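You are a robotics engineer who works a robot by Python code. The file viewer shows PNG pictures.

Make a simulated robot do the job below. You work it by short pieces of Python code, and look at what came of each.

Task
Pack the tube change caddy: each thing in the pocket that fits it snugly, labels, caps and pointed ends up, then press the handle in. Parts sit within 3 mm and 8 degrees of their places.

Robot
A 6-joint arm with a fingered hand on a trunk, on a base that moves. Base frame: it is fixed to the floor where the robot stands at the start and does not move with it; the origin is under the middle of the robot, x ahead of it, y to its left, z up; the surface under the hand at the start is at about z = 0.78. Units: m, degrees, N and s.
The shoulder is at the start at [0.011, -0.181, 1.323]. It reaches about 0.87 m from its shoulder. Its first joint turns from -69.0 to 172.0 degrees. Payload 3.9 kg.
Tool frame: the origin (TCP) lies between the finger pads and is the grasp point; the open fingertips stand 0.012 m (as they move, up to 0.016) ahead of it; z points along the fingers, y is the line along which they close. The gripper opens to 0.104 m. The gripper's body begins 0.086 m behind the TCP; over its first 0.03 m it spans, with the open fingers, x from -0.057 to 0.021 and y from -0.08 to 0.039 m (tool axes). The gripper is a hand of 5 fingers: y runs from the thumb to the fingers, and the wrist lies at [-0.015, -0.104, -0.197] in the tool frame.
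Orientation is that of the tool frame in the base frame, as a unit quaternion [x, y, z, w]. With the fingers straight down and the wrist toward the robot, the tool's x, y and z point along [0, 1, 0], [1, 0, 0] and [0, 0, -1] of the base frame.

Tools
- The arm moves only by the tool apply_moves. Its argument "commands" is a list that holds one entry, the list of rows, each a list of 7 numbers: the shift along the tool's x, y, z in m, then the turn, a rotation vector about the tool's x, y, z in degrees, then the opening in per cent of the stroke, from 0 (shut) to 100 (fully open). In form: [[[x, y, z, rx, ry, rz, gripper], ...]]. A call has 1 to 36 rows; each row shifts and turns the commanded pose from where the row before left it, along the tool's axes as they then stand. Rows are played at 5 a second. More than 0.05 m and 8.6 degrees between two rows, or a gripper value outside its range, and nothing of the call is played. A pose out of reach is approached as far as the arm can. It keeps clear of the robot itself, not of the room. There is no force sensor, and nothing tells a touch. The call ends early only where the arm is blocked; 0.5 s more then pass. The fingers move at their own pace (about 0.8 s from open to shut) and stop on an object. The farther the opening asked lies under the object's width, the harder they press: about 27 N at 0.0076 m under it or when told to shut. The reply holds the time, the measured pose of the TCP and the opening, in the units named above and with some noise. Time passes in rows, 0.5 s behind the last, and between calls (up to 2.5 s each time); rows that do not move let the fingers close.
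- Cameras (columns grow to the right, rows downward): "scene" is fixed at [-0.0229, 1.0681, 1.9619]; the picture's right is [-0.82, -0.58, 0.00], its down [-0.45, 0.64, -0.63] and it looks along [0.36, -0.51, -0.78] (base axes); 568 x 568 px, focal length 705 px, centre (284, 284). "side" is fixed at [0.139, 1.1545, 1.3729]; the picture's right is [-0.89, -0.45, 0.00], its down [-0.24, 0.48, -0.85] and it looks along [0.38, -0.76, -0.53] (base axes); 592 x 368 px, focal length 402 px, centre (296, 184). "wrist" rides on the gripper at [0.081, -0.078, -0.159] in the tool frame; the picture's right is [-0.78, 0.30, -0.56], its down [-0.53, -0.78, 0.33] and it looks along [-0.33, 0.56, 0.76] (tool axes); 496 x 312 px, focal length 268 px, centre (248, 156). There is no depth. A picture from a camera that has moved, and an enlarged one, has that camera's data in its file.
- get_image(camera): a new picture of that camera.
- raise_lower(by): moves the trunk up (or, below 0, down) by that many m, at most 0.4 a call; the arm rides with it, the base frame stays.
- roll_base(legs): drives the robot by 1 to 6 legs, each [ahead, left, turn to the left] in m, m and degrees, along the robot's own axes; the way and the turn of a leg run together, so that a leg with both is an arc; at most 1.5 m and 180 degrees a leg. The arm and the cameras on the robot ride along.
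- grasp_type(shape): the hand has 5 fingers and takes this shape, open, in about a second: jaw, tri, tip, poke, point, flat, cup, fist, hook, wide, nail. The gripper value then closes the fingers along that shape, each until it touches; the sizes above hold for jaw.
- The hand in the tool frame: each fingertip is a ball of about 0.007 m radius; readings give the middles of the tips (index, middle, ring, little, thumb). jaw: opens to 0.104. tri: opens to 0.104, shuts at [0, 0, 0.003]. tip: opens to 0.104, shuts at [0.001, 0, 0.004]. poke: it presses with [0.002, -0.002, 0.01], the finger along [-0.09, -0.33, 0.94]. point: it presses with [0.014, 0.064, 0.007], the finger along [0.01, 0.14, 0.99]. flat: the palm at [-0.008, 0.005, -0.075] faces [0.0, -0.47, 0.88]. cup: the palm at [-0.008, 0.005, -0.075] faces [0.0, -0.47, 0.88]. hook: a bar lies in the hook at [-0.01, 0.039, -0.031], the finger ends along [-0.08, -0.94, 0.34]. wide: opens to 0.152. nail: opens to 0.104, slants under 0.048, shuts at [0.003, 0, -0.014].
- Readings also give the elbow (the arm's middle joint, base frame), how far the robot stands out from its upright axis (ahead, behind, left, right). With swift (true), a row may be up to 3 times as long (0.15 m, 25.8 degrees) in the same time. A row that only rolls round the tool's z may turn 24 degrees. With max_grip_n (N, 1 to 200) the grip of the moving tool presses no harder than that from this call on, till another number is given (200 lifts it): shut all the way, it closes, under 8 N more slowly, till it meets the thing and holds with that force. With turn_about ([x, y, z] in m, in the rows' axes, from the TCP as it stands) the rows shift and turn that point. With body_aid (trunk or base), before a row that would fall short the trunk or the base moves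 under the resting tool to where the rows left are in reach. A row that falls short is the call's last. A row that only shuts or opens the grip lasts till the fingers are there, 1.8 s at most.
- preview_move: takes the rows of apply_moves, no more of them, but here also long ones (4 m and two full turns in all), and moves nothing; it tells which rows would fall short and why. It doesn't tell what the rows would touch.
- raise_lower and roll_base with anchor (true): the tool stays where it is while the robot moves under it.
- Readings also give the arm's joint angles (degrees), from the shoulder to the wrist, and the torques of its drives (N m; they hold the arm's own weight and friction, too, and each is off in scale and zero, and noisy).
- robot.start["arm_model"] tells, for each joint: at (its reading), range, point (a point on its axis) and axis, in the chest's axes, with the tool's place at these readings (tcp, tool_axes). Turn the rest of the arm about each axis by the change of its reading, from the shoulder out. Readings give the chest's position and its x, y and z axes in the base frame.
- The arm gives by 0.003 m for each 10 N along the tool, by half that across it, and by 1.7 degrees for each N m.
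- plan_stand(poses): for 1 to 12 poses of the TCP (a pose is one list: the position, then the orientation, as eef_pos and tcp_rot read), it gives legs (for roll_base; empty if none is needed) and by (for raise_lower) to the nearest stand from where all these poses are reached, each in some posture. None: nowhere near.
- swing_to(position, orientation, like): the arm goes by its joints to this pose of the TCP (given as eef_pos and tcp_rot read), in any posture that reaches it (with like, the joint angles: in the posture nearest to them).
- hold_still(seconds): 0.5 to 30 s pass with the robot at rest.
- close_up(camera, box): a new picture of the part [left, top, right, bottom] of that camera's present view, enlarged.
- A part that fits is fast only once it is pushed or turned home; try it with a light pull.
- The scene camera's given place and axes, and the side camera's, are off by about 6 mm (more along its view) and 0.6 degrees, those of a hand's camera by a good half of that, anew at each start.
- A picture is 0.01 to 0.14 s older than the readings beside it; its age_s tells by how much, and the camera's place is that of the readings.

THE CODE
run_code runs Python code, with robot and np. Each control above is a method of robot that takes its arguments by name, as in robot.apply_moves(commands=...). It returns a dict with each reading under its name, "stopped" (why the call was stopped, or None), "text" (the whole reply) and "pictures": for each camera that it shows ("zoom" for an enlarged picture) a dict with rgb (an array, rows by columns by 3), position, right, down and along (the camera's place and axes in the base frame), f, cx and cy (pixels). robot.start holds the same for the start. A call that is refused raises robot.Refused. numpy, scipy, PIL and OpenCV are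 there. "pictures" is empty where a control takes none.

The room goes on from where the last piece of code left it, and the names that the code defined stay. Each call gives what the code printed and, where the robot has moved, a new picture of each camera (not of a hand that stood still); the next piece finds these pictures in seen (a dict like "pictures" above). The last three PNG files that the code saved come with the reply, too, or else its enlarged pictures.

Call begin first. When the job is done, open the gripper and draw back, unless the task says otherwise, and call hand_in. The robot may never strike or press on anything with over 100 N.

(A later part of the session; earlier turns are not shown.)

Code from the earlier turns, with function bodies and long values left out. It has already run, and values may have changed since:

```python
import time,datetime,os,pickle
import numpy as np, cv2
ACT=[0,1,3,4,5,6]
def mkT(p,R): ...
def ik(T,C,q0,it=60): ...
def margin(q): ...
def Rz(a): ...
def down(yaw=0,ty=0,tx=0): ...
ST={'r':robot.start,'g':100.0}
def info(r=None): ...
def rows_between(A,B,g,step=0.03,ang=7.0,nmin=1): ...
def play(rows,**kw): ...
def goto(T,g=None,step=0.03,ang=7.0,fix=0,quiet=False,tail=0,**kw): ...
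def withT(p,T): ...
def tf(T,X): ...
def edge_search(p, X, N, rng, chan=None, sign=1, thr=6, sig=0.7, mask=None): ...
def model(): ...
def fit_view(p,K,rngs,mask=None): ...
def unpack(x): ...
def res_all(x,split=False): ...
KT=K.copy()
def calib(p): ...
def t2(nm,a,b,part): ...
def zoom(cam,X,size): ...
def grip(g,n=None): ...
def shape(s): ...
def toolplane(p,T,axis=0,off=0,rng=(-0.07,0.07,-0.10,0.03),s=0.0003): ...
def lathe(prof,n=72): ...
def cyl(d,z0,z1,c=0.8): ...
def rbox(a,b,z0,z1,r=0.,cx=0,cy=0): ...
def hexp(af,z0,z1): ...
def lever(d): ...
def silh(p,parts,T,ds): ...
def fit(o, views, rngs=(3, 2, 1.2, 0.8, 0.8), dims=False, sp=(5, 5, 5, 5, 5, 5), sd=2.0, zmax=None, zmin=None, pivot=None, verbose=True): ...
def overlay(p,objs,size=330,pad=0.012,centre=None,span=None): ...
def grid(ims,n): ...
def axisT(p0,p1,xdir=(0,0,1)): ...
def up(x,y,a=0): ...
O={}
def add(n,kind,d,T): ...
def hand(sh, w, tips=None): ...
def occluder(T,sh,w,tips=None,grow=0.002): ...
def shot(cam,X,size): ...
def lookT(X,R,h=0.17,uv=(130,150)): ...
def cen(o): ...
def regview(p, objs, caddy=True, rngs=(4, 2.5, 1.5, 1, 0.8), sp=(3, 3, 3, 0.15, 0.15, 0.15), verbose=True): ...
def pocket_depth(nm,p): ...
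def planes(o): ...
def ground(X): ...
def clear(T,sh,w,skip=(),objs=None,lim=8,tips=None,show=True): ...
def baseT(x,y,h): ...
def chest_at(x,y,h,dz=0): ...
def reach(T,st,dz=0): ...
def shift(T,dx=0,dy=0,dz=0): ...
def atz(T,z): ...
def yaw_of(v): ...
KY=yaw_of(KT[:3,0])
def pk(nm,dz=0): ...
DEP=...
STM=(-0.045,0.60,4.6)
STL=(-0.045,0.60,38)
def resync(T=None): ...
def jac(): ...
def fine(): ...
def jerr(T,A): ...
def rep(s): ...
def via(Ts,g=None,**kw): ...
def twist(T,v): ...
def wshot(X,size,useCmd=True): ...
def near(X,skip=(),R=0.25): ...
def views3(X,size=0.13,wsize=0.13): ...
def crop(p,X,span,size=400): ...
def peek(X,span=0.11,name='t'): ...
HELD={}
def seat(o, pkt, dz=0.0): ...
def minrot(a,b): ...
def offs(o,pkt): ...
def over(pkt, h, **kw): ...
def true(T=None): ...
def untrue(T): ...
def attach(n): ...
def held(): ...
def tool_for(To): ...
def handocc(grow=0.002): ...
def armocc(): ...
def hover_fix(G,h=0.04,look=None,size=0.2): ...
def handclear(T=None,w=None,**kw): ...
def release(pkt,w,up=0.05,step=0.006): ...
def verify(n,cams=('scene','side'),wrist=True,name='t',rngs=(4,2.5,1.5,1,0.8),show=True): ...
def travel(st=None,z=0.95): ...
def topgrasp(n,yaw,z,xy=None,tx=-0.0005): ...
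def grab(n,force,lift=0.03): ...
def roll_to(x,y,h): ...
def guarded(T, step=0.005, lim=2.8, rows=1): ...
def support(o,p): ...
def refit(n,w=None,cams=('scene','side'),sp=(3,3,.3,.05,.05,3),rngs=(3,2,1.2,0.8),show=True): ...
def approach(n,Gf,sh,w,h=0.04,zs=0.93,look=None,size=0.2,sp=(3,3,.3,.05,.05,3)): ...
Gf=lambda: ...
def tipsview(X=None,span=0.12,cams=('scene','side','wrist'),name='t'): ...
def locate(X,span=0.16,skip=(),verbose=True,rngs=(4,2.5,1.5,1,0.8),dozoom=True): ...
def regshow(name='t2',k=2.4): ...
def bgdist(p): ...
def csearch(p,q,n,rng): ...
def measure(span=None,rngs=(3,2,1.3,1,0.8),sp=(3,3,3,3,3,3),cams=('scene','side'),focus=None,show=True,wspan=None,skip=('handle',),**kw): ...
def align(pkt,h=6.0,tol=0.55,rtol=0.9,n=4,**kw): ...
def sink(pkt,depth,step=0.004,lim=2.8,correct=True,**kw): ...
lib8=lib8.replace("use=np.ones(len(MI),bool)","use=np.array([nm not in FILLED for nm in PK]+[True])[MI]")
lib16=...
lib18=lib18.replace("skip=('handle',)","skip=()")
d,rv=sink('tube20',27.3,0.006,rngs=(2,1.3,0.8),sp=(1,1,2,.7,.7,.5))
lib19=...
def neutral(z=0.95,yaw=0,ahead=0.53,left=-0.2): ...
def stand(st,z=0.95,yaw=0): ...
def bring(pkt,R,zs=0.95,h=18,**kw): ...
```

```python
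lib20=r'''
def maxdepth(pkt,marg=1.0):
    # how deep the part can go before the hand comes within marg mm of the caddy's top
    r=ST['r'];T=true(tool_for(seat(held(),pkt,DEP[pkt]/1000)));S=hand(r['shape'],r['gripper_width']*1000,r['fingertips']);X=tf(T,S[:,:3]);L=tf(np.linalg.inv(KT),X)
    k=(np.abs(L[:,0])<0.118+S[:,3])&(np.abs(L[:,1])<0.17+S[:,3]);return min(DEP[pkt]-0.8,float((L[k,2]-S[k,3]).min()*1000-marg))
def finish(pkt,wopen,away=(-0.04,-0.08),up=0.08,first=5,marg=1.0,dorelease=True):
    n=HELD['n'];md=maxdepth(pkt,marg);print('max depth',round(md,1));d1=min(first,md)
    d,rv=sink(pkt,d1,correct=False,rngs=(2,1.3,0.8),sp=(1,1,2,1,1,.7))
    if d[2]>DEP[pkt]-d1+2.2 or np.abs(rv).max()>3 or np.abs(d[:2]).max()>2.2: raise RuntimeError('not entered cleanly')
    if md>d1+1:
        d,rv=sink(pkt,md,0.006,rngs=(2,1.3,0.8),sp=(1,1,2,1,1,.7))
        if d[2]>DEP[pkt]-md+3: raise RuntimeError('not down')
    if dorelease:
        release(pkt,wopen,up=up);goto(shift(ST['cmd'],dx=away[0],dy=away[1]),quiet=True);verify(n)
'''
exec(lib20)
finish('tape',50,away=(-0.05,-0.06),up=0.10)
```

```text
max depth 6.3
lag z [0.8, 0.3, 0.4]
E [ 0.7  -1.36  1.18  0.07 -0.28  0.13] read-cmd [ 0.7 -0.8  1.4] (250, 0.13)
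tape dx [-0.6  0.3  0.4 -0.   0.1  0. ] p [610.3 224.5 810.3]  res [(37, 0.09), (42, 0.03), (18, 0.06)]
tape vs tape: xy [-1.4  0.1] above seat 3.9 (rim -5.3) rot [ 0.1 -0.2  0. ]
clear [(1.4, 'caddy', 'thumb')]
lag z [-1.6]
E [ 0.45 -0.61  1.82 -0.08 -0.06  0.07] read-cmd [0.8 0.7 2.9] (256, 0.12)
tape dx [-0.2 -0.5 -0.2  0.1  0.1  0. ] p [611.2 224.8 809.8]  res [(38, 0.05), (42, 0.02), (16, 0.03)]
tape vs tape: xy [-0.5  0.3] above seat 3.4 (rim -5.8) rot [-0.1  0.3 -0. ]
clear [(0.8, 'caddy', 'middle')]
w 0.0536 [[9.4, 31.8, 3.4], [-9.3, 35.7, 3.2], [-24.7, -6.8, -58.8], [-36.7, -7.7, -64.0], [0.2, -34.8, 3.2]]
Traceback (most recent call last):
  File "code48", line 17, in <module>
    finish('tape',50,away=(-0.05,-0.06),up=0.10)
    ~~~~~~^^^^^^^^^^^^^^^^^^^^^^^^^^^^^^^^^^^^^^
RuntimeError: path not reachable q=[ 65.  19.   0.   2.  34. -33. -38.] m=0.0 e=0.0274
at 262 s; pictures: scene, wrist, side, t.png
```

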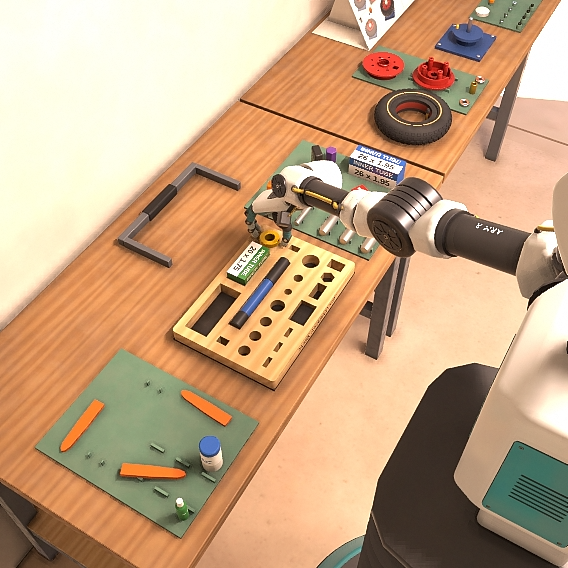

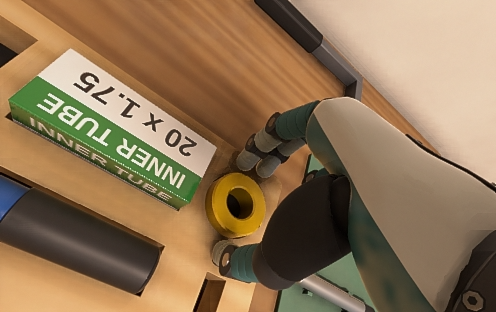

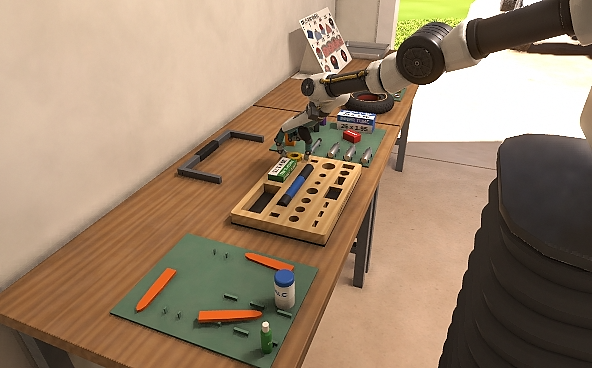

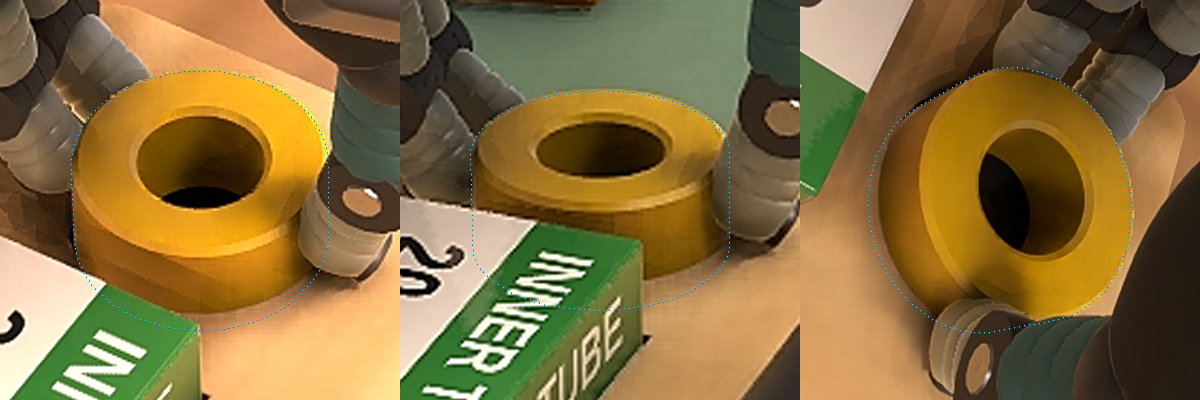

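```python
info()
T=shift(ST['cmd'],dz=0.02);rows=rows_between(ST['cmd'],T,ST['g'],0.005)
print(robot.preview_move(commands=[rows])['text'])
r=play(rows);ST['cmd']=T;info()
```

```text
t 261.8 p [0.6131, 0.2257, 0.8276] q [0.676, 0.737, 0.002, 0.0] w 0.0536 J [57.3, 18.8, 0.0, 11.4, 31.0, -36.7, -32.8] base [-0.0481, 0.599, 4.2] chest [-0.0717, 0.5923, 1.3214]
every row is in reach
fingertips at the last pose, as now bent (base frame): [[0.645, 0.236, 0.843], [0.651, 0.218, 0.844], [0.609, 0.198, 0.906], [0.609, 0.187, 0.911], [0.579, 0.221, 0.844]]
t 263.1 p [0.6128, 0.225, 0.8479] q [0.677, 0.736, 0.0, -0.002] w 0.0497 J [46.5, 19.5, 0.0, 34.5, 26.8, -47.6, -22.4] base [-0.0481, 0.599, 4.2] chest [-0.0716, 0.592, 1.3215]
at 263 s; pictures: scene, wrist, side
```

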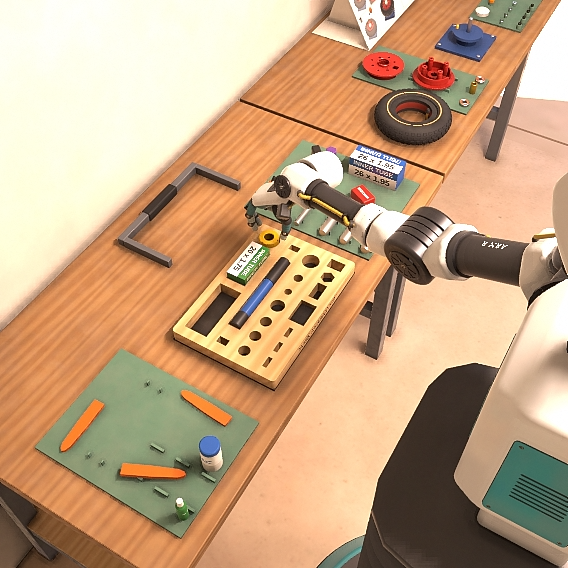

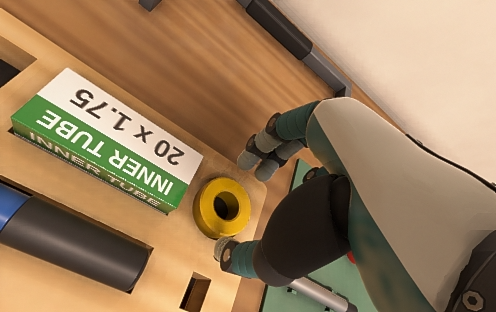

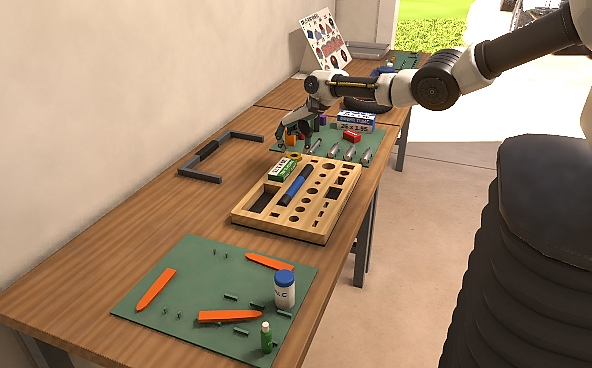

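```python
goto(shift(ST['cmd'],dz=0.04),quiet=True);goto(shift(ST['cmd'],dx=-0.06,dy=-0.05,dz=0.03),quiet=True);verify('tape')
lib21=r'''
def edge_x(y): return 0.392-0.0817*y
def qscore(q):
    return min(margin(q),(q[3]-2)*0.6,(80-q[1])*0.8,(-q[5]-5)*0.9)
def qsolve(T,C):
    best=None
    for q0 in([20,15,0,90,10,-80,0],[25,25,0,80,55,-80,-50],[25,5,0,80,-35,-80,60],[10,40,0,90,80,-60,-40]):
        q,e=ik(T,C,q0,40)
        if e<1e-3 and q[5]<0 and(best is None or qscore(q)>qscore(best)): best=q
        if best is not None and qscore(best)>15: break
    return best
def best_stand(Ts,ys=None,hs=(-25,-10,4.6,20,35),ds=(0.345,0.40),dzs=(0,),top=3):
    yc=np.mean([T[1,3] for T in Ts]);ys=np.clip(yc+np.arange(-0.1,0.56,0.08),-0.5,0.6) if ys is None else ys;out=[]
    for y in np.unique(ys):
        for h in hs:
            for d in ds:
                for dz in dzs:
                    st=(round(edge_x(y)-d,3),round(float(y),3),h);C=chest_at(*st,dz);s=99;qs=[]
                    for T in Ts:
                        q=qsolve(T,C)
                        if q is None: s=-99;break
                        s=min(s,qscore(q));qs.append(np.round(q[ACT]).astype(int).tolist())
                    if s>-99: out.append((round(float(s),1),st,dz,qs))
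    out.sort(key=lambda a:-a[0])
    for a in out[:top]: print(a)
    return out[0][1] if out else None
'''
exec(lib21)
Gf=lambda:topgrasp('tube26',yaw_of(O['tube26']['T'][:3,0]),0.830)
t=time.time();st=best_stand([Gf(),atz(Gf(),0.94)]);print(time.time()-t)
st2=best_stand([mkT(pk('tube26',0.02),down(KY)),mkT(pk('tube26',0.12),down(KY))],hs=(4.6,15))
```

```text
E [ 1.78 -3.16  0.19  0.02  0.08  0.17] read-cmd [ 2.2 -2.7  0.3] (543, 0.22)
tape dx [ 1.5  0.1 -0.  -0.   0.1  0.2] p [613.1 224.6 806.4]  res [(90, 0.18), (82, 0.12), (101, 0.08)]
tape vs tape: xy [ 1.4 -0. ] above seat -0.0 (rim -9.2) rot [-0.   0.1 -0. ]
(27.3, (np.float64(0.058), -0.136, 35), 0, [[2, 25, 102, 56, -80, -55], [4, 35, 117, 64, -87, -39]])
(25.4, (np.float64(0.003), -0.136, 35), 0, [[11, 25, 89, 57, -82, -60], [13, 33, 104, 64, -90, -46]])
(21.9, (np.float64(-0.003), -0.056, 35), 0, [[4, 39, 90, 71, -76, -64], [3, 53, 105, 82, -76, -49]])
2.9927284717559814
(32.0, (np.float64(-0.057), 0.6, 15), 0, [[26, 9, 67, 3, -56, 9], [28, 11, 83, 4, -74, 9]])
(31.7, (np.float64(-0.002), 0.6, 15), 0, [[15, 9, 83, 2, -61, 11], [18, 11, 97, 4, -79, 11]])
(30.0, (np.float64(-0.056), 0.583, 15), 0, [[26, 7, 67, 1, -56, 9], [28, 8, 83, 2, -74, 9]])
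at 266 s; pictures: scene, wrist, side, t.png
```

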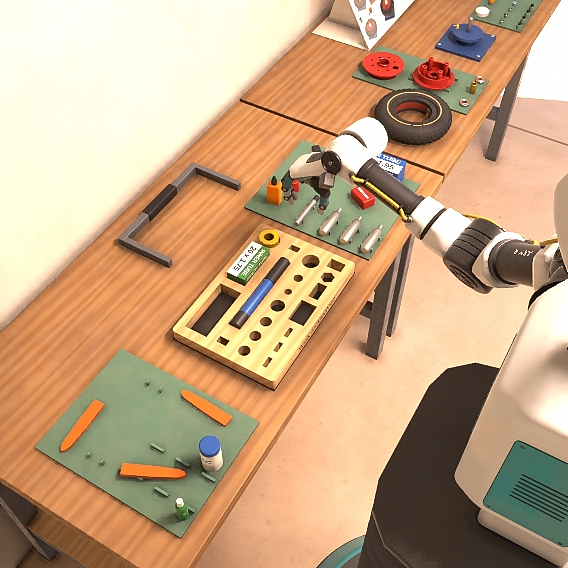

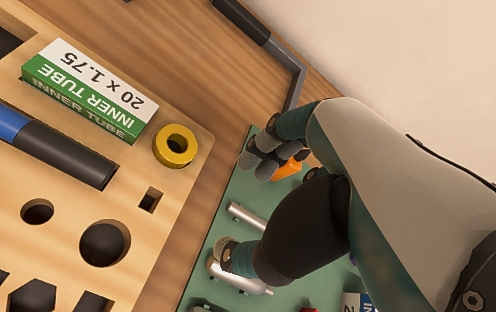

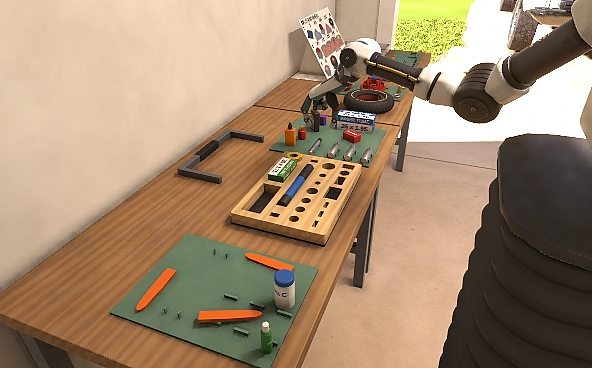

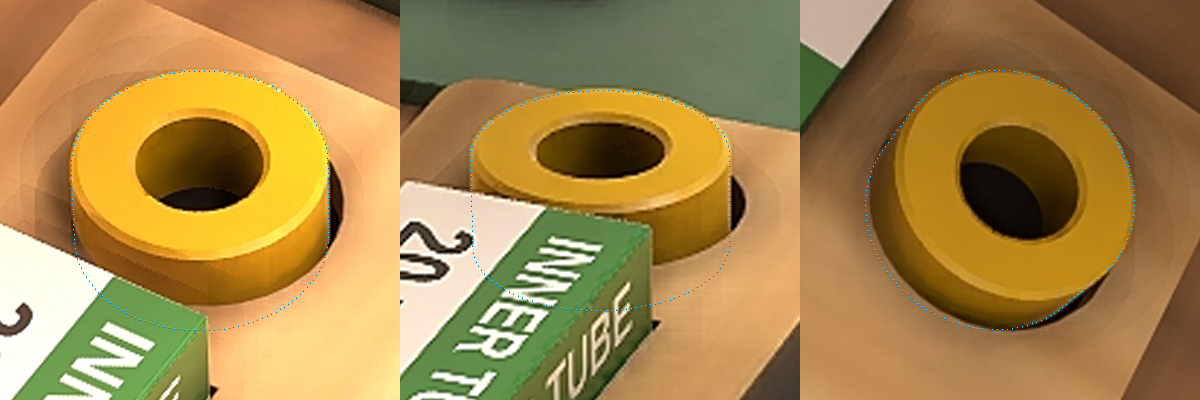

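```python
stand((0.02,-0.12,33))
G=approach('tube26',Gf,'tri',66)
grab('tube26',16,0.04);o=measure(show=False)
goto(atz(ST['cmd'],0.96),quiet=True);b=ST['r']['robot x, y, heading'];goto(baseT(*b)@mkT([0.5,-0.2,0.96],down(0)),quiet=True)
roll_to(b[0],b[1],10);roll_to(-0.04,0.59,10)
bring('tube26',down(KY));print(align('tube26',h=6))
```

```text
base [0.022, -0.1093, 33.5]
E [-2.98 -0.88 -0.31  0.44  0.04  0.16] read-cmd [0.7 0.6 0.7] (364, 0.15)
tube26 dx [-0. -0. -0.  0.  0. -0.] p [ 539.8 -116.4  786.6]  res [(438, 0.11), (386, 0.14), (230, 0.07)]
support [(440, 1.0), (401, 0.93), (231, 0.97)]
clear [(24.1, 'patch', 'middle')]
lag z [1.7, 1.6, 1.8, 2.6]
w 0.0448 [[8.8, 29.5, 4.1], [-8.2, 29.9, 3.7], [-25.3, -7.1, -60.5], [-36.4, -7.2, -65.8], [-0.3, -30.2, 2.5]]
w 0.0441
E [-3.42 -2.29  0.43  0.35  0.03  0.35] read-cmd [ 0.5 -0.   0.9] (184, 0.22)
tube26 dx [ 0.2  0.1 -1.  -0.7 -0.5 -0.1] p [ 539.7 -118.1  826.4]  res [(391, 0.22), (385, 0.12), (248, 0.12)]
base [0.0231, -0.1119, 10.1]
base [-0.037, 0.5985, 9.8]
clear [(48.2, 'pump', 'thumb')]
E [-0.93 -0.12 -1.    0.14 -0.15  0.14] read-cmd [-1.2  0.2 -1. ] (112, 0.04)
tube26 dx [-0.6  0.4  0.2 -0.   0.1 -0.3] p [592.4 443.3 832.8]  res [(303, 0.04), (349, 0.12), (242, 0.06)]
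tube26 vs tube26: xy [-1.4  0.5] above seat 45.5 (rim 17.2) rot [ 0.1 -0.1 -0.1]
E [ 0.16 -0.52 -0.35  0.28 -0.25 -0.  ] read-cmd [-1.1 -0.1 -0.3] (109, 0.05)
tube26 dx [-0.1  0.   0.4 -0.1 -0.  -0. ] p [594.9 442.6 822.6]  res [(304, 0.03), (344, 0.1), (237, 0.04)]
tube26 vs tube26: xy [ 1.  -0.4] above seat 35.3 (rim 7.0) rot [ 0.1 -0.1 -0.2]
E [ 0.06 -0.64 -0.37  0.09  0.21 -0.07] read-cmd [-0.6 -1.  -0.7] (4, 0.05)
tube26 dx [-0.3 -0.1  0.   0.  -0.1 -0.1] p [593.2 442.6 821.6]  res [(308, 0.09), (346, 0.13), (247, 0.15)]
tube26 vs tube26: xy [-0.7 -0.3] above seat 34.3 (rim 6.0) rot [-0.2  0.3 -0.2]
E [-0.18 -0.5   0.51  0.25  0.22  0.11] read-cmd [ 0.1 -0.6 -0.2] (67, 0.03)
tube26 dx [ 0.3 -0.  -0.5 -0.1 -0.   0.1] p [593.9 443.1 822. ]  res [(308, 0.06), (349, 0.1), (240, 0.07)]
tube26 vs tube26: xy [0.  0.2] above seat 34.7 (rim 6.4) rot [0.  0.  0.3]
True
at 301 s; pictures: scene, wrist, side, pre.png, t.png
```

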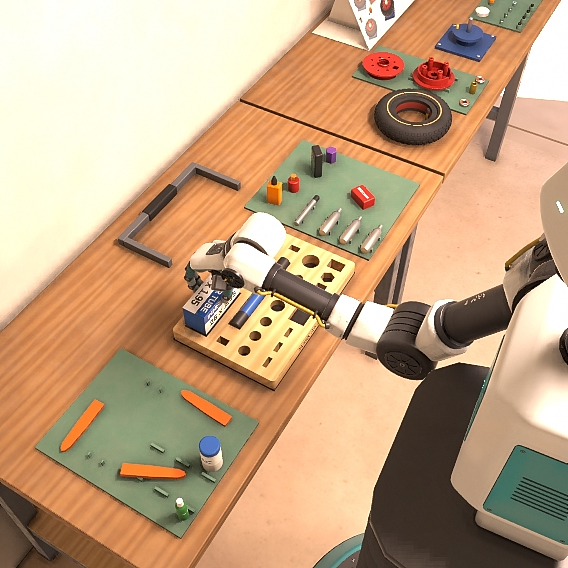

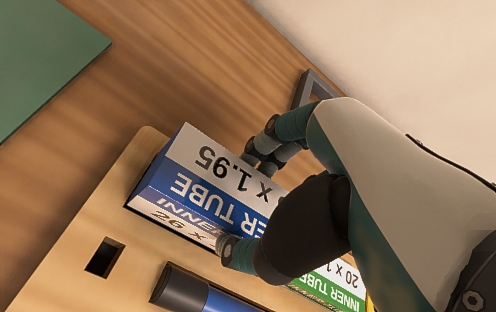

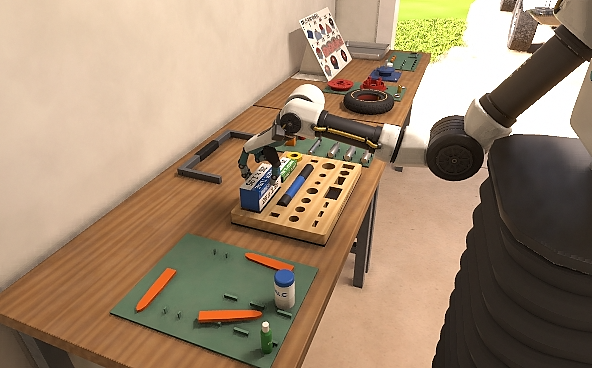

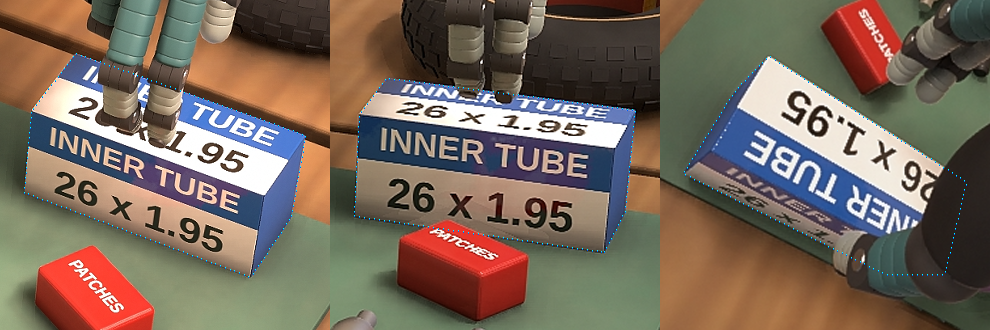

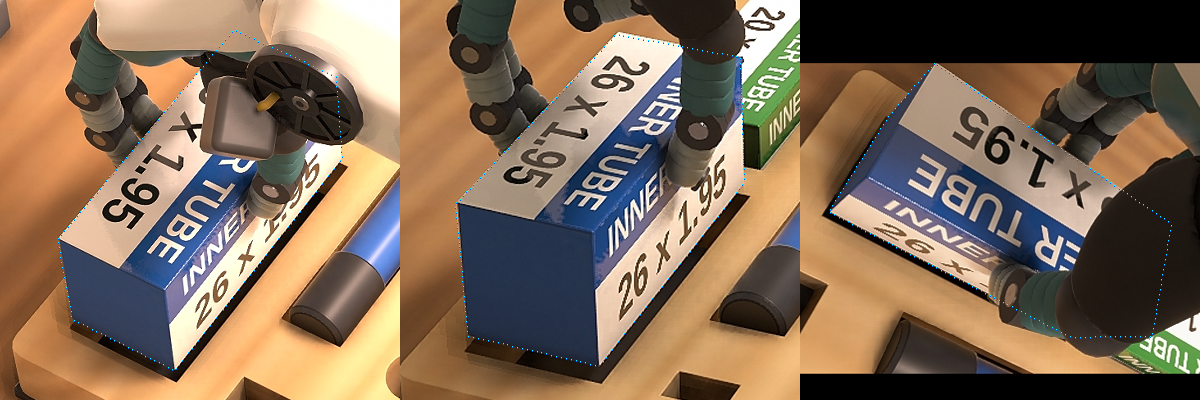

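```python
finish('tube26',58,away=(-0.05,-0.08),up=0.09)
# posts as obstacles
PO={}
def post(n,o,s,lat,h):
    for k,si in enumerate(s):
        for sg in(-1,1):
            a=o['T'][:3,2].copy();a[2]=0;a/=np.linalg.norm(a);l=np.array([-a[1],a[0],0]);c=o['T'][:3,3]+a*si/1000+l*sg*lat/1000
            PO[f'post_{n}{k}{sg}']=dict(name='post',kind='box',d=[6,3,h],T=mkT([c[0],c[1],0.7857],Rz(yaw_of(a))))
for n in('c0','c1','c2'): post(n,O[n],(15.5,55),12.8,12)
post('gauge',O['gauge'],(19,71),8.7,8.5)
def lyinggrasp(n,s,al,sh,dh=0.):
    # al>0: hand leans over the upper end; contact centre at s mm from the bottom, dh above the axis
    o=O[n];a=o['T'][:3,2].copy();a[2]=0;a/=np.linalg.norm(a);R=down(yaw_of(-a)-90,-al)
    c=tf(o['T'],[0,0,s/1000]);c[2]=o.get('zax',c[2])+dh/1000;off=np.array([-0.0006,0,0.0038]) if sh=='tri' else np.array([0,0,0.0036])
    return mkT(c-R@off,R)
for n in('c0','c1','c2'): O[n]['zax']=0.7970
O['gauge']['zax']=0.7928
def study(n,pkt,sh,s,al,dh,w,yaws=(0,)):
    G=lyinggrasp(n,s,al,sh,dh);print(n,sh,'s',s,'al',al,'dh',dh)
    objs={**O,**PO};S=hand(sh,w);X=tf(G,S[:,:3]);d=np.min([(X@e[:,:3].T+e[:,3]).max(1) for e in planes(O[n])],0)-S[:,3];print('  own vs curled',round(d[S[:,4]>=5].min()*1000,1),end=' ')
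    clear(G,sh,w,skip=[n],objs=objs,lim=4);rel=np.linalg.inv(G)@O[n]['T']
    for yw in yaws:
        R=down(KY+yw,90-al);T=seat(dict(O[n],T=mkT([0,0,0],R)@rel),pkt)@np.linalg.inv(rel);print('  place',yw,end=' ');clear(T,sh,w,skip=[n],lim=8)
print(down(0,-45))
for sh,s,al,dh in(('tri',36,30,0),('tri',37,35,1),('tri',38,40,1.5),('tip',42,30,0),('tip',42,35,0),('tip',44,40,0)): study('c1','co3',sh,s,al,dh,32)
for sh,s,al,dh in(('tip',55,30,1),('tip',58,35,1),('tip',58,25,1),('tri',52,20,3),('tri',52,10,2),('tip',85,45,1)): study('gauge','gauge',sh,s,al,dh,26,(0,60))
```

```text
max depth 27.5
lag z [-1.8, -0.3, -0.3]
E [-0.36 -1.04  0.72  0.24  0.22  0.09] read-cmd [-1.5 -0.6  0.1] (67, 0.04)
tube26 dx [-0.  -0.1  0.5  0.4 -0.6  0.1] p [594.  442.6 811.4]  res [(112, 0.06), (173, 0.06), (98, 0.16)]
tube26 vs tube26: xy [ 0.1 -0.3] above seat 24.1 (rim -4.2) rot [ 0.4 -0.7  0.4]
clear [(29.0, 'pump', 'thumb')]
lag z [0.4, 0.5, 1.0, -2.4]
E [-1.07 -1.19  1.62  0.05  0.2   0.13] read-cmd [-1.  -0.1  2.5] (66, 0.04)
tube26 dx [ 0.2  0.3  0.1  0.6 -0.3  0. ] p [593.5 443.1 789.1]  res [(83, 0.04), (127, 0.09), (76, 0.17)]
tube26 vs tube26: xy [-0.4  0.3] above seat 1.8 (rim -26.5) rot [ 0.4 -0.3  0.1]
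clear [(9.7, 'caddy', 'index')]
w 0.0579 [[8.6, 36.4, 3.7], [-7.5, 36.9, 3.9], [-25.3, -5.7, -57.0], [-37.1, -7.9, -64.3], [-0.3, -37.3, 3.1]]
E [-1.2  -2.9  -0.4   0.11 -0.2   0.16] read-cmd [ 0.1 -2.1 -0.4] (323, 0.11)
tube26 dx [-0.5 -0.   1.8  0.3  0.1  0.2] p [593.3 443.  789.1]  res [(237, 0.08), (217, 0.13), (324, 0.13)]
tube26 vs tube26: xy [-0.5  0.2] above seat 1.8 (rim -26.5) rot [0.3 0.1 0.2]
[[ 0.      1.      0.    ]
 [ 0.7071  0.     -0.7071]
 [-0.7071  0.     -0.7071]]
c1 tri s 36 al 30 dh 0
  own vs curled 30.4 clear [(-0.2, 'matR', 'index'), (0.2, 'post_c00-1', 'index'), (0.9, 'c0', 'middle'), (1.7, 'post_c111', 'middle'), (2.4, 'post_c201', 'thumb'), (3.6, 'table', 'index'), (3.7, 'post_c01-1', 'middle'), (3.7, 'post_c101', 'index')]
  place 0 clear [(-89.1, 'table', 'wrist'), (-55.4, 'caddy', 'palm'), (-45.1, 'matL', 'wrist'), (-18.9, 'pump', 'middle'), (-1.9, 'C', 'wrist')]
c1 tri s 37 al 35 dh 1
  own vs curled 31.4 clear [(0.2, 'matR', 'index'), (0.2, 'post_c00-1', 'index'), (1.7, 'c0', 'middle'), (1.7, 'post_c111', 'middle'), (2.7, 'post_c201', 'thumb'), (3.5, 'post_c01-1', 'middle'), (3.9, 'post_c101', 'index')]
  place 0 clear [(-89.1, 'table', 'wrist'), (-58.9, 'caddy', 'palm'), (-42.1, 'matL', 'wrist'), (-17.8, 'pump', 'middle')]
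c1 tri s 38 al 40 dh 1.5
  own vs curled 31.4 clear [(-0.3, 'post_c00-1', 'index'), (0.2, 'matR', 'index'), (1.7, 'post_c111', 'middle'), (2.1, 'c0', 'middle'), (2.6, 'post_c201', 'thumb'), (3.3, 'post_c01-1', 'middle'), (3.9, 'post_c101', 'index')]
  place 0 clear [(-92.9, 'table', 'wrist'), (-63.4, 'caddy', 'palm'), (-34.7, 'matL', 'wrist'), (-17.2, 'pump', 'middle')]
c1 tip s 42 al 30 dh 0
  own vs curled 17.2 clear [(2.5, 'post_c11-1', 'thumb'), (2.8, 'post_c111', 'index'), (3.9, 'matR', 'index')]
  place 0 clear [(-89.1, 'table', 'wrist'), (-52.3, 'caddy', 'palm'), (-45.1, 'matL', 'wrist'), (-8.2, 'pump', 'index'), (-2.2, 'C', 'wrist')]
c1 tip s 42 al 35 dh 0
  own vs curled 16.2 clear [(2.5, 'post_c11-1', 'thumb'), (2.8, 'post_c111', 'index'), (3.9, 'matR', 'index')]
  place 0 clear [(-89.1, 'table', 'wrist'), (-56.9, 'caddy', 'palm'), (-41.6, 'matL', 'wrist'), (-7.6, 'pump', 'index'), (6.7, 'C', 'wrist')]
c1 tip s 44 al 40 dh 0
  own vs curled 15.0 clear [(1.4, 'post_c11-1', 'thumb'), (1.7, 'post_c111', 'index'), (3.9, 'matR', 'thumb')]
  place 0 clear [(-89.1, 'table', 'wrist'), (-62.1, 'caddy', 'palm'), (-33.7, 'matL', 'wrist'), (-7.7, 'pump', 'index')]
gauge tip s 55 al 30 dh 1
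  own vs curled 23.0 clear [(0.7, 'matR', 'index')]
  place 0 clear [(-78.8, 'table', 'wrist'), (-62.1, 'caddy', 'wrist'), (-9.2, 'pump', 'index')]
  place 60 clear [(-38.5, 'caddy', 'palm'), (-26.7, 'table', 'wrist')]
gauge tip s 58 al 35 dh 1
  own vs curled 22.1 clear [(0.7, 'matR', 'index'), (2.6, 'post_gauge1-1', 'thumb'), (2.8, 'post_gauge11', 'index')]
  place 0 clear [(-89.1, 'table', 'wrist'), (-62.1, 'caddy', 'wrist'), (-9.2, 'pump', 'index')]
  place 60 clear [(-42.5, 'caddy', 'palm'), (-33.2, 'table', 'wrist')]
gauge tip s 58 al 25 dh 1
  own vs curled 23.6 clear [(0.6, 'matR', 'index'), (2.5, 'post_gauge1-1', 'thumb'), (2.8, 'post_gauge11', 'index')]
  place 0 clear [(-73.1, 'table', 'camera'), (-53.2, 'caddy', 'wrist'), (-9.2, 'pump', 'curled')]
  place 60 clear [(-29.3, 'caddy', 'palm'), (-12.5, 'table', 'wrist')]
gauge tri s 52 al 20 dh 3
  own vs curled 36.9 clear [(-0.1, 'matR', 'index'), (2.8, 'post_gauge11', 'middle'), (3.7, 'table', 'index')]
  place 0 clear [(-73.1, 'table', 'camera'), (-49.6, 'caddy', 'wrist'), (-10.3, 'pump', 'middle')]
  place 60 clear [(-27.5, 'caddy', 'palm'), (-5.6, 'table', 'wrist')]
gauge tri s 52 al 10 dh 2
  own vs curled 33.3 clear [(0.2, 'matR', 'index'), (2.8, 'post_gauge11', 'middle')]
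  place 0 clear [(-73.1, 'table', 'camera'), (-35.8, 'caddy', 'wrist'), (-7.5, 'pump', 'index')]
  place 60 clear [(-11.8, 'caddy', 'palm')]
gauge tip s 85 al 45 dh 1
  own vs curled 19.1 clear [(0.6, 'matR', 'thumb'), (2.8, 'post_gauge1-1', 'thumb')]
  place 0 clear [(-89.1, 'table', 'wrist'), (-62.1, 'caddy', 'wrist'), (-9.2, 'pump', 'curled')]
  place 60 clear [(-58.2, 'table', 'camera'), (-35.5, 'caddy', 'palm')]
at 311 s; pictures: scene, wrist, side, t.png
```

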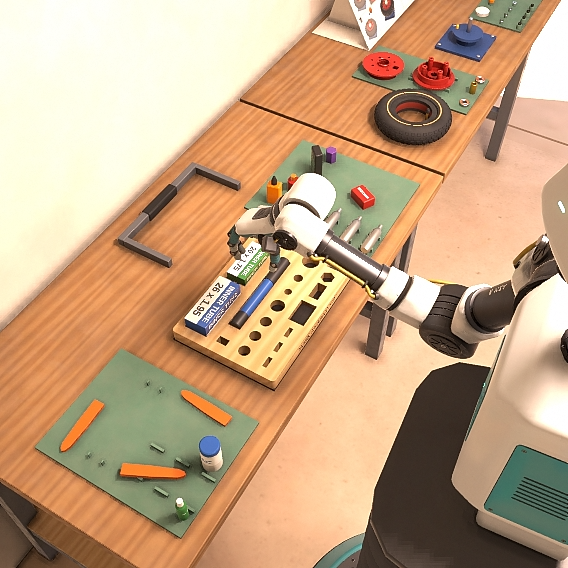

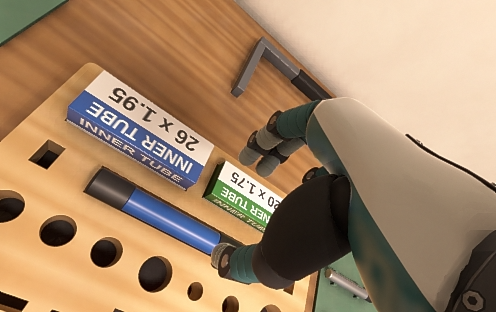

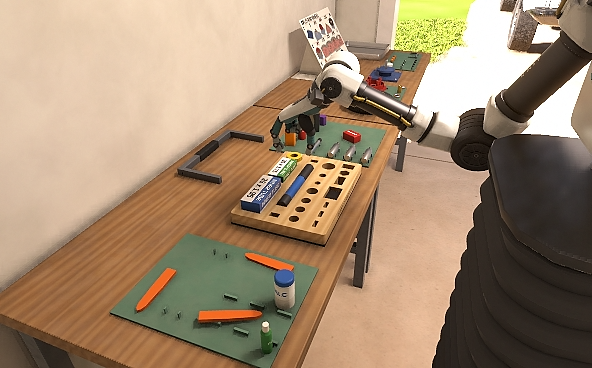

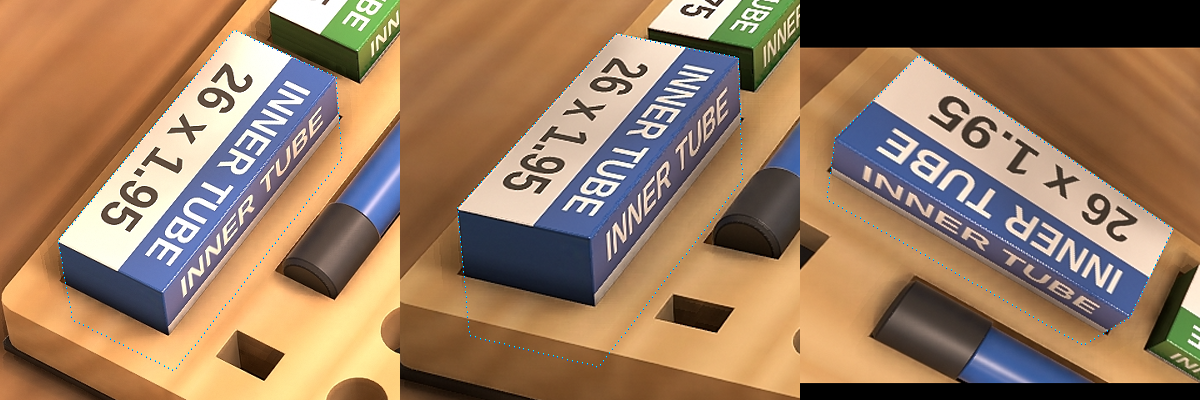

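```python
def lyinggrasp(n,s,al,sh,dh=0.):
    o=O[n];a=o['T'][:3,2].copy();a[2]=0;a/=np.linalg.norm(a);R=down(yaw_of(-a)-90,al)
    c=tf(o['T'],[0,0,s/1000]);c[2]=o.get('zax',c[2])+dh/1000;off=np.array([-0.0006,0,0.0038]) if sh=='tri' else np.array([0,0,0.0036])
    return mkT(c-R@off,R)
def study(n,pkt,sh,s,al,dh,w,yaws=(0,)):
    G=lyinggrasp(n,s,al,sh,dh);print(n,sh,'s',s,'al',al,'dh',dh,end=' ')
    objs={**O,**PO};S=hand(sh,w);X=tf(G,S[:,:3]);d=np.min([(X@e[:,:3].T+e[:,3]).max(1) for e in planes(O[n])],0)-S[:,3];print(' own',round(d[S[:,4]>=5].min()*1000,1),end=' ')
    clear(G,sh,w,skip=[n],objs=objs,lim=3);rel=np.linalg.inv(G)@O[n]['T']
    for yw in yaws:
        R=down(KY+yw,al-90);T=seat(dict(O[n],T=mkT([0,0,0],R)@rel),pkt)@np.linalg.inv(rel);print('     place',yw,end=' ');clear(T,sh,w,skip=[n],lim=6)
for sh,s,al,dh in(('tri',35,25,1.5),('tri',36,30,2),('tri',37,35,2.5),('tip',42,25,0),('tip',42,30,0),('tip',42,35,0),('tip',68,45,0)): study('c2','co3',sh,s,al,dh,30,(0,45))
for sh,s,al,dh in(('tip',58,25,1),('tip',58,30,1),('tri',52,15,2.5),('tip',85,45,1),('tip',85,35,1)): study('gauge','gauge',sh,s,al,dh,24,(0,60,90))
```

```text
c2 tri s 35 al 25 dh 1.5  own 13.2 clear [(-1.7, 'c1', 'middle'), (-1.4, 'post_c11-1', 'middle'), (1.6, 'matR', 'middle'), (2.0, 'post_c201', 'index'), (2.1, 'post_c211', 'middle')]
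     place 0 clear [(-7.9, 'caddy', 'index'), (-5.3, 'pump', 'index'), (5.5, 'matL', 'camera')]
     place 45 clear [(-7.9, 'caddy', 'index')]
c2 tri s 36 al 30 dh 2  own 11.6 clear [(-2.6, 'post_c11-1', 'middle'), (-1.9, 'c1', 'middle'), (1.4, 'matR', 'middle'), (1.5, 'post_c211', 'middle')]
     place 0 clear [(-6.6, 'caddy', 'index'), (-3.1, 'pump', 'index')]
     place 45 clear [(-6.6, 'caddy', 'index')]
c2 tri s 37 al 35 dh 2.5  own 10.3 clear [(-2.7, 'post_c11-1', 'middle'), (-2.2, 'c1', 'middle'), (0.9, 'post_c211', 'middle'), (1.3, 'matR', 'middle')]
     place 0 clear [(-5.3, 'caddy', 'index'), (-1.6, 'pump', 'index')]
     place 45 clear [(-5.3, 'caddy', 'index')]
c2 tip s 42 al 25 dh 0  own 9.7 clear [(1.9, 'post_c21-1', 'thumb'), (2.1, 'post_c11-1', 'index')]
     place 0 clear [(4.4, 'pump', 'index')]
     place 45 clear [(6.2, 'caddy', 'thumb')]
c2 tip s 42 al 30 dh 0  own 8.1 clear [(1.6, 'post_c11-1', 'index'), (1.9, 'post_c21-1', 'thumb')]
     place 0 clear [(5.5, 'pump', 'index')]
     place 45 clear [(6.2, 'caddy', 'thumb')]
c2 tip s 42 al 35 dh 0  own 6.6 clear [(1.4, 'post_c11-1', 'index'), (1.9, 'post_c21-1', 'thumb')]
     place 0 clear [(6.2, 'caddy', 'thumb')]
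     place 45 clear [(6.2, 'caddy', 'thumb')]
c2 tip s 68 al 45 dh 0  own 11.5 clear [(2.6, 'post_c21-1', 'thumb'), (2.7, 'post_c211', 'index')]
     place 0 clear [(26.5, 'pump', 'index')]
     place 45 clear [(30.1, 'pump', 'index')]
gauge tip s 58 al 25 dh 1  own 13.0 clear [(0.6, 'matR', 'index'), (2.0, 'post_gauge1-1', 'thumb')]
     place 0 clear [(6.0, 'caddy', 'camera')]
     place 60 clear [(22.2, 'caddy', 'thumb')]
     place 90 clear [(22.2, 'caddy', 'thumb')]
gauge tip s 58 al 30 dh 1  own 9.3 clear [(0.7, 'matR', 'index'), (1.9, 'post_gauge1-1', 'thumb')]
     place 0 clear [(20.4, 'pump', 'index')]
     place 60 clear [(22.2, 'caddy', 'thumb')]
     place 90 clear [(22.2, 'caddy', 'thumb')]
gauge tri s 52 al 15 dh 2.5  own 21.6 clear [(-0.2, 'matR', 'middle'), (1.8, 'post_gauge11', 'middle')]
     place 0 clear [(-21.1, 'caddy', 'camera'), (-1.6, 'table', 'camera')]
     place 60 clear [(8.9, 'caddy', 'index')]
     place 90 clear [(8.9, 'caddy', 'index')]
gauge tip s 85 al 45 dh 1  own 11.7 clear [(-9.6, 'multi', 'palm'), (0.6, 'matR', 'thumb')]
     place 0 clear [(41.8, 'tube26', 'index')]
     place 60 clear [(47.8, 'pump', 'index')]
     place 90 clear [(49.3, 'caddy', 'thumb')]
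gauge tip s 85 al 35 dh 1  own 14.3 clear [(-10.1, 'multi', 'palm'), (0.7, 'matR', 'index')]
     place 0 clear [(39.0, 'tube26', 'index')]
     place 60 clear [(47.8, 'pump', 'index')]
     place 90 clear [(49.3, 'caddy', 'thumb')]
at 311 s; pictures: none, as the robot has not moved
```

```python
def plan_top(n,pkt,Gf,sh,w,pyaw=0):
    G=Gf();print(n,'pick',end=' ');clear(G,sh,w,skip=[n],objs={**O,**PO});rel=np.linalg.inv(G)@O[n]['T']
    T=seat(dict(O[n],T=mkT([0,0,0],down(KY+pyaw))@rel),pkt)@np.linalg.inv(rel);print(n,'place',end=' ');clear(T,sh,w-7,skip=[n])
    return G,T
def go_stand(st,z=0.95):
    b=ST['r']['robot x, y, heading']
    if np.hypot(b[0]-st[0],b[1]-st[1])<0.02 and abs(b[2]-st[2])<2.5: travel(None,z);return
    neutral(z);roll_to(*st)
Gf=lambda:topgrasp('patch',yaw_of(O['patch']['T'][:3,0]),0.8055)
G,T=plan_top('patch','patch',Gf,'tri',48)
st=best_stand([G,atz(G,0.94)],top=1);st2=best_stand([T,atz(T,0.95)],top=1,hs=(-10,4.6))
go_stand(st);approach('patch',Gf,'tri',48);grab('patch',12,0.03);measure(show=False)
go_stand(st2);bring('patch',down(KY));print(align('patch',h=6))
```

```text
patch pick clear [(12.3, 'matR', 'index')]
patch place clear [(-0.1, 'caddy', 'index')]
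(33.0, (np.float64(-0.017), 0.116, 20), 0, [[10, 25, 85, 53, -71, -51], [11, 35, 104, 59, -82, -34]])
(31.0, (np.float64(-0.057), 0.6, 4.6), 0, [[5, 11, 95, 11, -63, 1], [10, 15, 112, 14, -84, 6]])
base [-0.0245, 0.1175, 19.5]
E [-3.12  1.49 -0.48  0.18 -0.21 -0.21] read-cmd [-1.8  1.8 -0.3] (483, 0.24)
patch dx [-0.  -0.  -0.   0.   0.  -0.2] p [522.2 -24.  785.7]  res [(195, 0.05), (194, 0.06), (136, 0.08)]
support [(195, 1.0), (194, 1.0), (136, 1.0)]
clear [(12.3, 'matR', 'index')]
lag z [-0.4, -0.3, -0.4, -2.0]
w 0.0307 [[8.1, 21.6, 4.2], [-9.3, 22.5, 2.7], [-24.9, -8.0, -60.0], [-35.8, -7.5, -66.2], [0.1, -22.9, 3.5]]
w 0.0294
E [-3.14 -0.51 -0.55  0.28  0.04 -0.18] read-cmd [-0.6  1.6 -0.5] (422, 0.23)
patch dx [-0.  -0.5  0.4  0.2  0.9  0.9] p [521.9 -26.3 816.1]  res [(121, 0.11), (141, 0.06), (97, 0.16)]
base [-0.0495, 0.5932, 4.4]
clear [(29.9, 'caddy', 'index')]
E [-1.   -0.85 -2.39  0.25 -0.42 -0.06] read-cmd [-0.4  0.8 -1.8] (399, 0.09)
patch dx [-0.5  0.1  0.4 -2.9 -0.1 -1. ] p [440.5 345.2 831.6]  res [(110, 0.07), (125, 0.08), (93, 0.08)]
patch vs patch: xy [-1.4 -1.2] above seat 28.5 (rim 16.0) rot [-2.7 -0.3 -1.1]
E [-0.3  -0.9  -1.64  0.52 -0.13  0.03] read-cmd [-0.5  0.2 -1.6] (378, 0.09)
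patch dx [-0.1 -0.3  0.1  0.1  0.2  1. ] p [442.3 346.3 822.4]  res [(117, 0.08), (135, 0.1), (92, 0.05)]
patch vs patch: xy [ 0.4 -0.2] above seat 19.3 (rim 6.8) rot [0.4 0.4 1.1]
E [ 0.21 -1.2  -1.    0.51 -0.04  0.11] read-cmd [ 0.1 -0.3 -1.1] (202, 0.08)
patch dx [ 0.2 -0.1 -0.1  0.2  0.1  0.4] p [442.5 346.2 822.2]  res [(117, 0.09), (133, 0.1), (94, 0.04)]
patch vs patch: xy [ 0.6 -0.4] above seat 19.1 (rim 6.6) rot [0.2 0.2 0.5]
E [-0.03 -0.5  -1.45  0.39 -0.24  0.09] read-cmd [-1.  -0.2 -0.8] (364, 0.09)
patch dx [-0.   0.1 -0.  -0.   0.  -0. ] p [441.7 347.3 821.1]  res [(116, 0.11), (135, 0.08), (95, 0.04)]
patch vs patch: xy [-0.1  0.8] above seat 18.0 (rim 5.5) rot [-0.2 -0.2 -0. ]
E [ 0.01 -0.59 -1.3   0.24 -0.45  0.07] read-cmd [ 0.8  0.1 -1.1] (375, 0.09)
patch dx [-0.1  0.   0.2  0.1  0.   0. ] p [441.9 346.4 821.9]  res [(116, 0.11), (133, 0.1), (95, 0.05)]
patch vs patch: xy [ 0.  -0.1] above seat 18.8 (rim 6.3) rot [-0.1 -0.2 -0. ]
True
at 340 s; pictures: scene, wrist, side, pre.png, t.png
```

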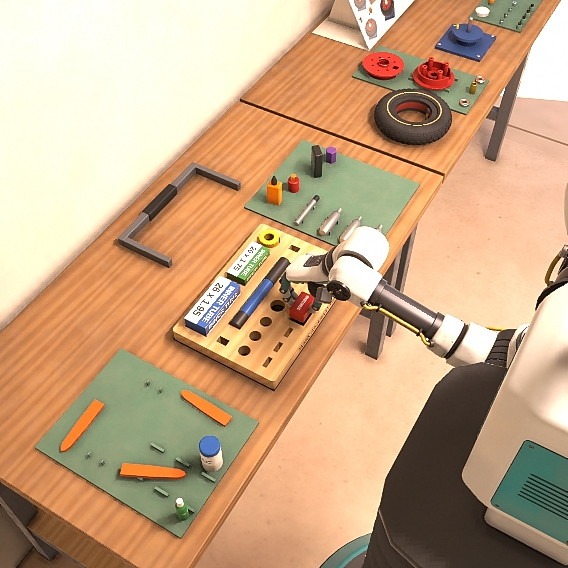

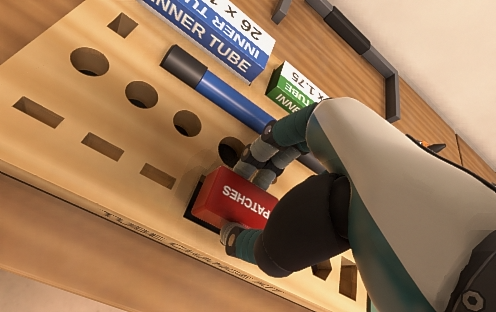

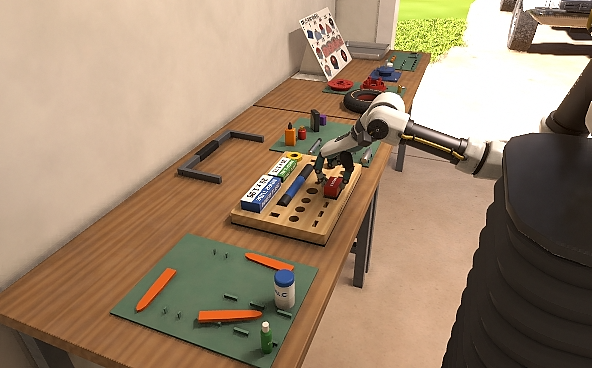

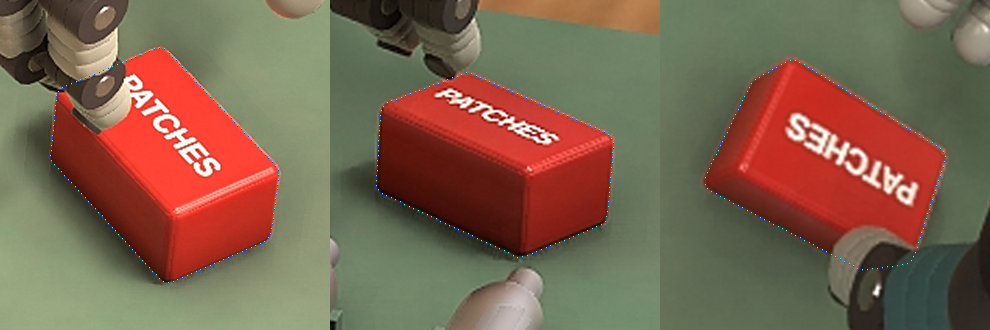

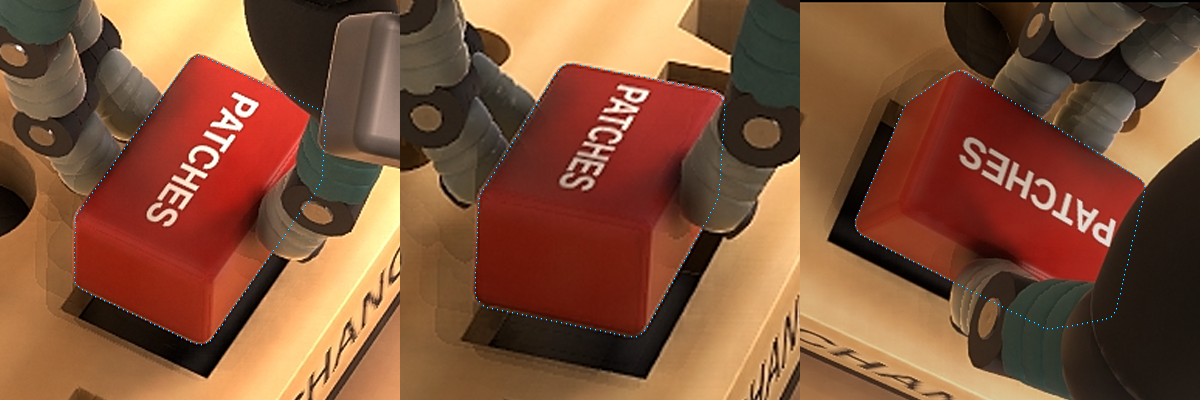

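```python
import io,contextlib
def hush(f,keep=(' vs ','STOP','lag','support','max depth','clear','base')):
    def g(*a,**k):
        b=io.StringIO()
        try:
            with contextlib.redirect_stdout(b): return f(*a,**k)
        except Exception:
            print(b.getvalue()[-900:]);b=io.StringIO();raise
        finally:
            for l in b.getvalue().splitlines():
                if any(s in l for s in keep): print(l)
    return g
hush(finish)('patch',42,away=(0.0,-0.07),up=0.09);os.replace('t.png','done.png')
Gf=lambda:topgrasp('multi',yaw_of(O['multi']['T'][:3,0]),0.843)
G,T=plan_top('multi','multi',Gf,'tri',36)
st=best_stand([G,atz(G,0.94)],top=1);st2=best_stand([T,atz(T,0.95)],top=1,hs=(-10,4.6))
go_stand(st);hush(approach)('multi',Gf,'tri',36);grab('multi',15,0.03);hush(measure)(show=False)
go_stand(st2,0.96);hush(bring)('multi',down(KY));print(hush(align)('multi',h=6))
```

```text
max depth 10.5
lag z [-1.5, 0.5, -1.5]
patch vs patch: xy [0.1 0.4] above seat 7.5 (rim -5.0) rot [ 0.2 -0.1 -1.4]
clear [(6.8, 'caddy', 'middle')]
lag z [1.2]
patch vs patch: xy [-0.2 -0.4] above seat 2.4 (rim -10.1) rot [-0.2  0.9 -0.3]
clear [(1.4, 'caddy', 'middle')]
patch vs patch: xy [-0.3 -0.5] above seat 0.7 (rim -11.8) rot [-0.7  0.9 -0.4]
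multi pick clear [(19.8, 'hex', 'thumb')]
multi place clear [(21.5, 'caddy', 'middle')]
(39.9, (np.float64(-0.003), -0.063, 35), 0, [[25, 21, 70, 32, -62, -23], [26, 24, 84, 33, -75, -15]])
(35.6, (np.float64(-0.057), 0.6, 4.6), 0, [[6, 22, 95, 21, -63, 2], [9, 29, 108, 26, -78, 9]])
base [-0.007, -0.0656, 34.8]
support [(224, 0.92), (229, 1.0), (132, 1.0)]
clear [(19.7, 'hex', 'thumb')]
lag z [0.7, 0.2, -0.0, -2.2]
w 0.0134 [[8.7, 14.4, 5.1], [-8.4, 14.1, 3.3], [-25.1, -7.6, -57.7], [-36.2, -8.4, -64.2], [0.6, -16.4, 2.5]]
w 0.0129
base [-0.0548, 0.6049, 3.9]
clear [(60.9, 'patch', 'index')]
multi vs multi: xy [ 1.2 -0.7] above seat 44.0 (rim 15.7) rot [ 0.  -0.5 -1.9]
multi vs multi: xy [0.2 0.8] above seat 34.2 (rim 5.9) rot [0.3 0.1 0.1]
multi vs multi: xy [-0.1  0.6] above seat 35.3 (rim 7.0) rot [-0.  -0.1  0.1]
multi vs multi: xy [ 0.1 -0.2] above seat 34.2 (rim 5.9) rot [-0.  -0.1  0.1]
True
at 379 s; pictures: scene, wrist, side, done.png, pre.png, t.png
```

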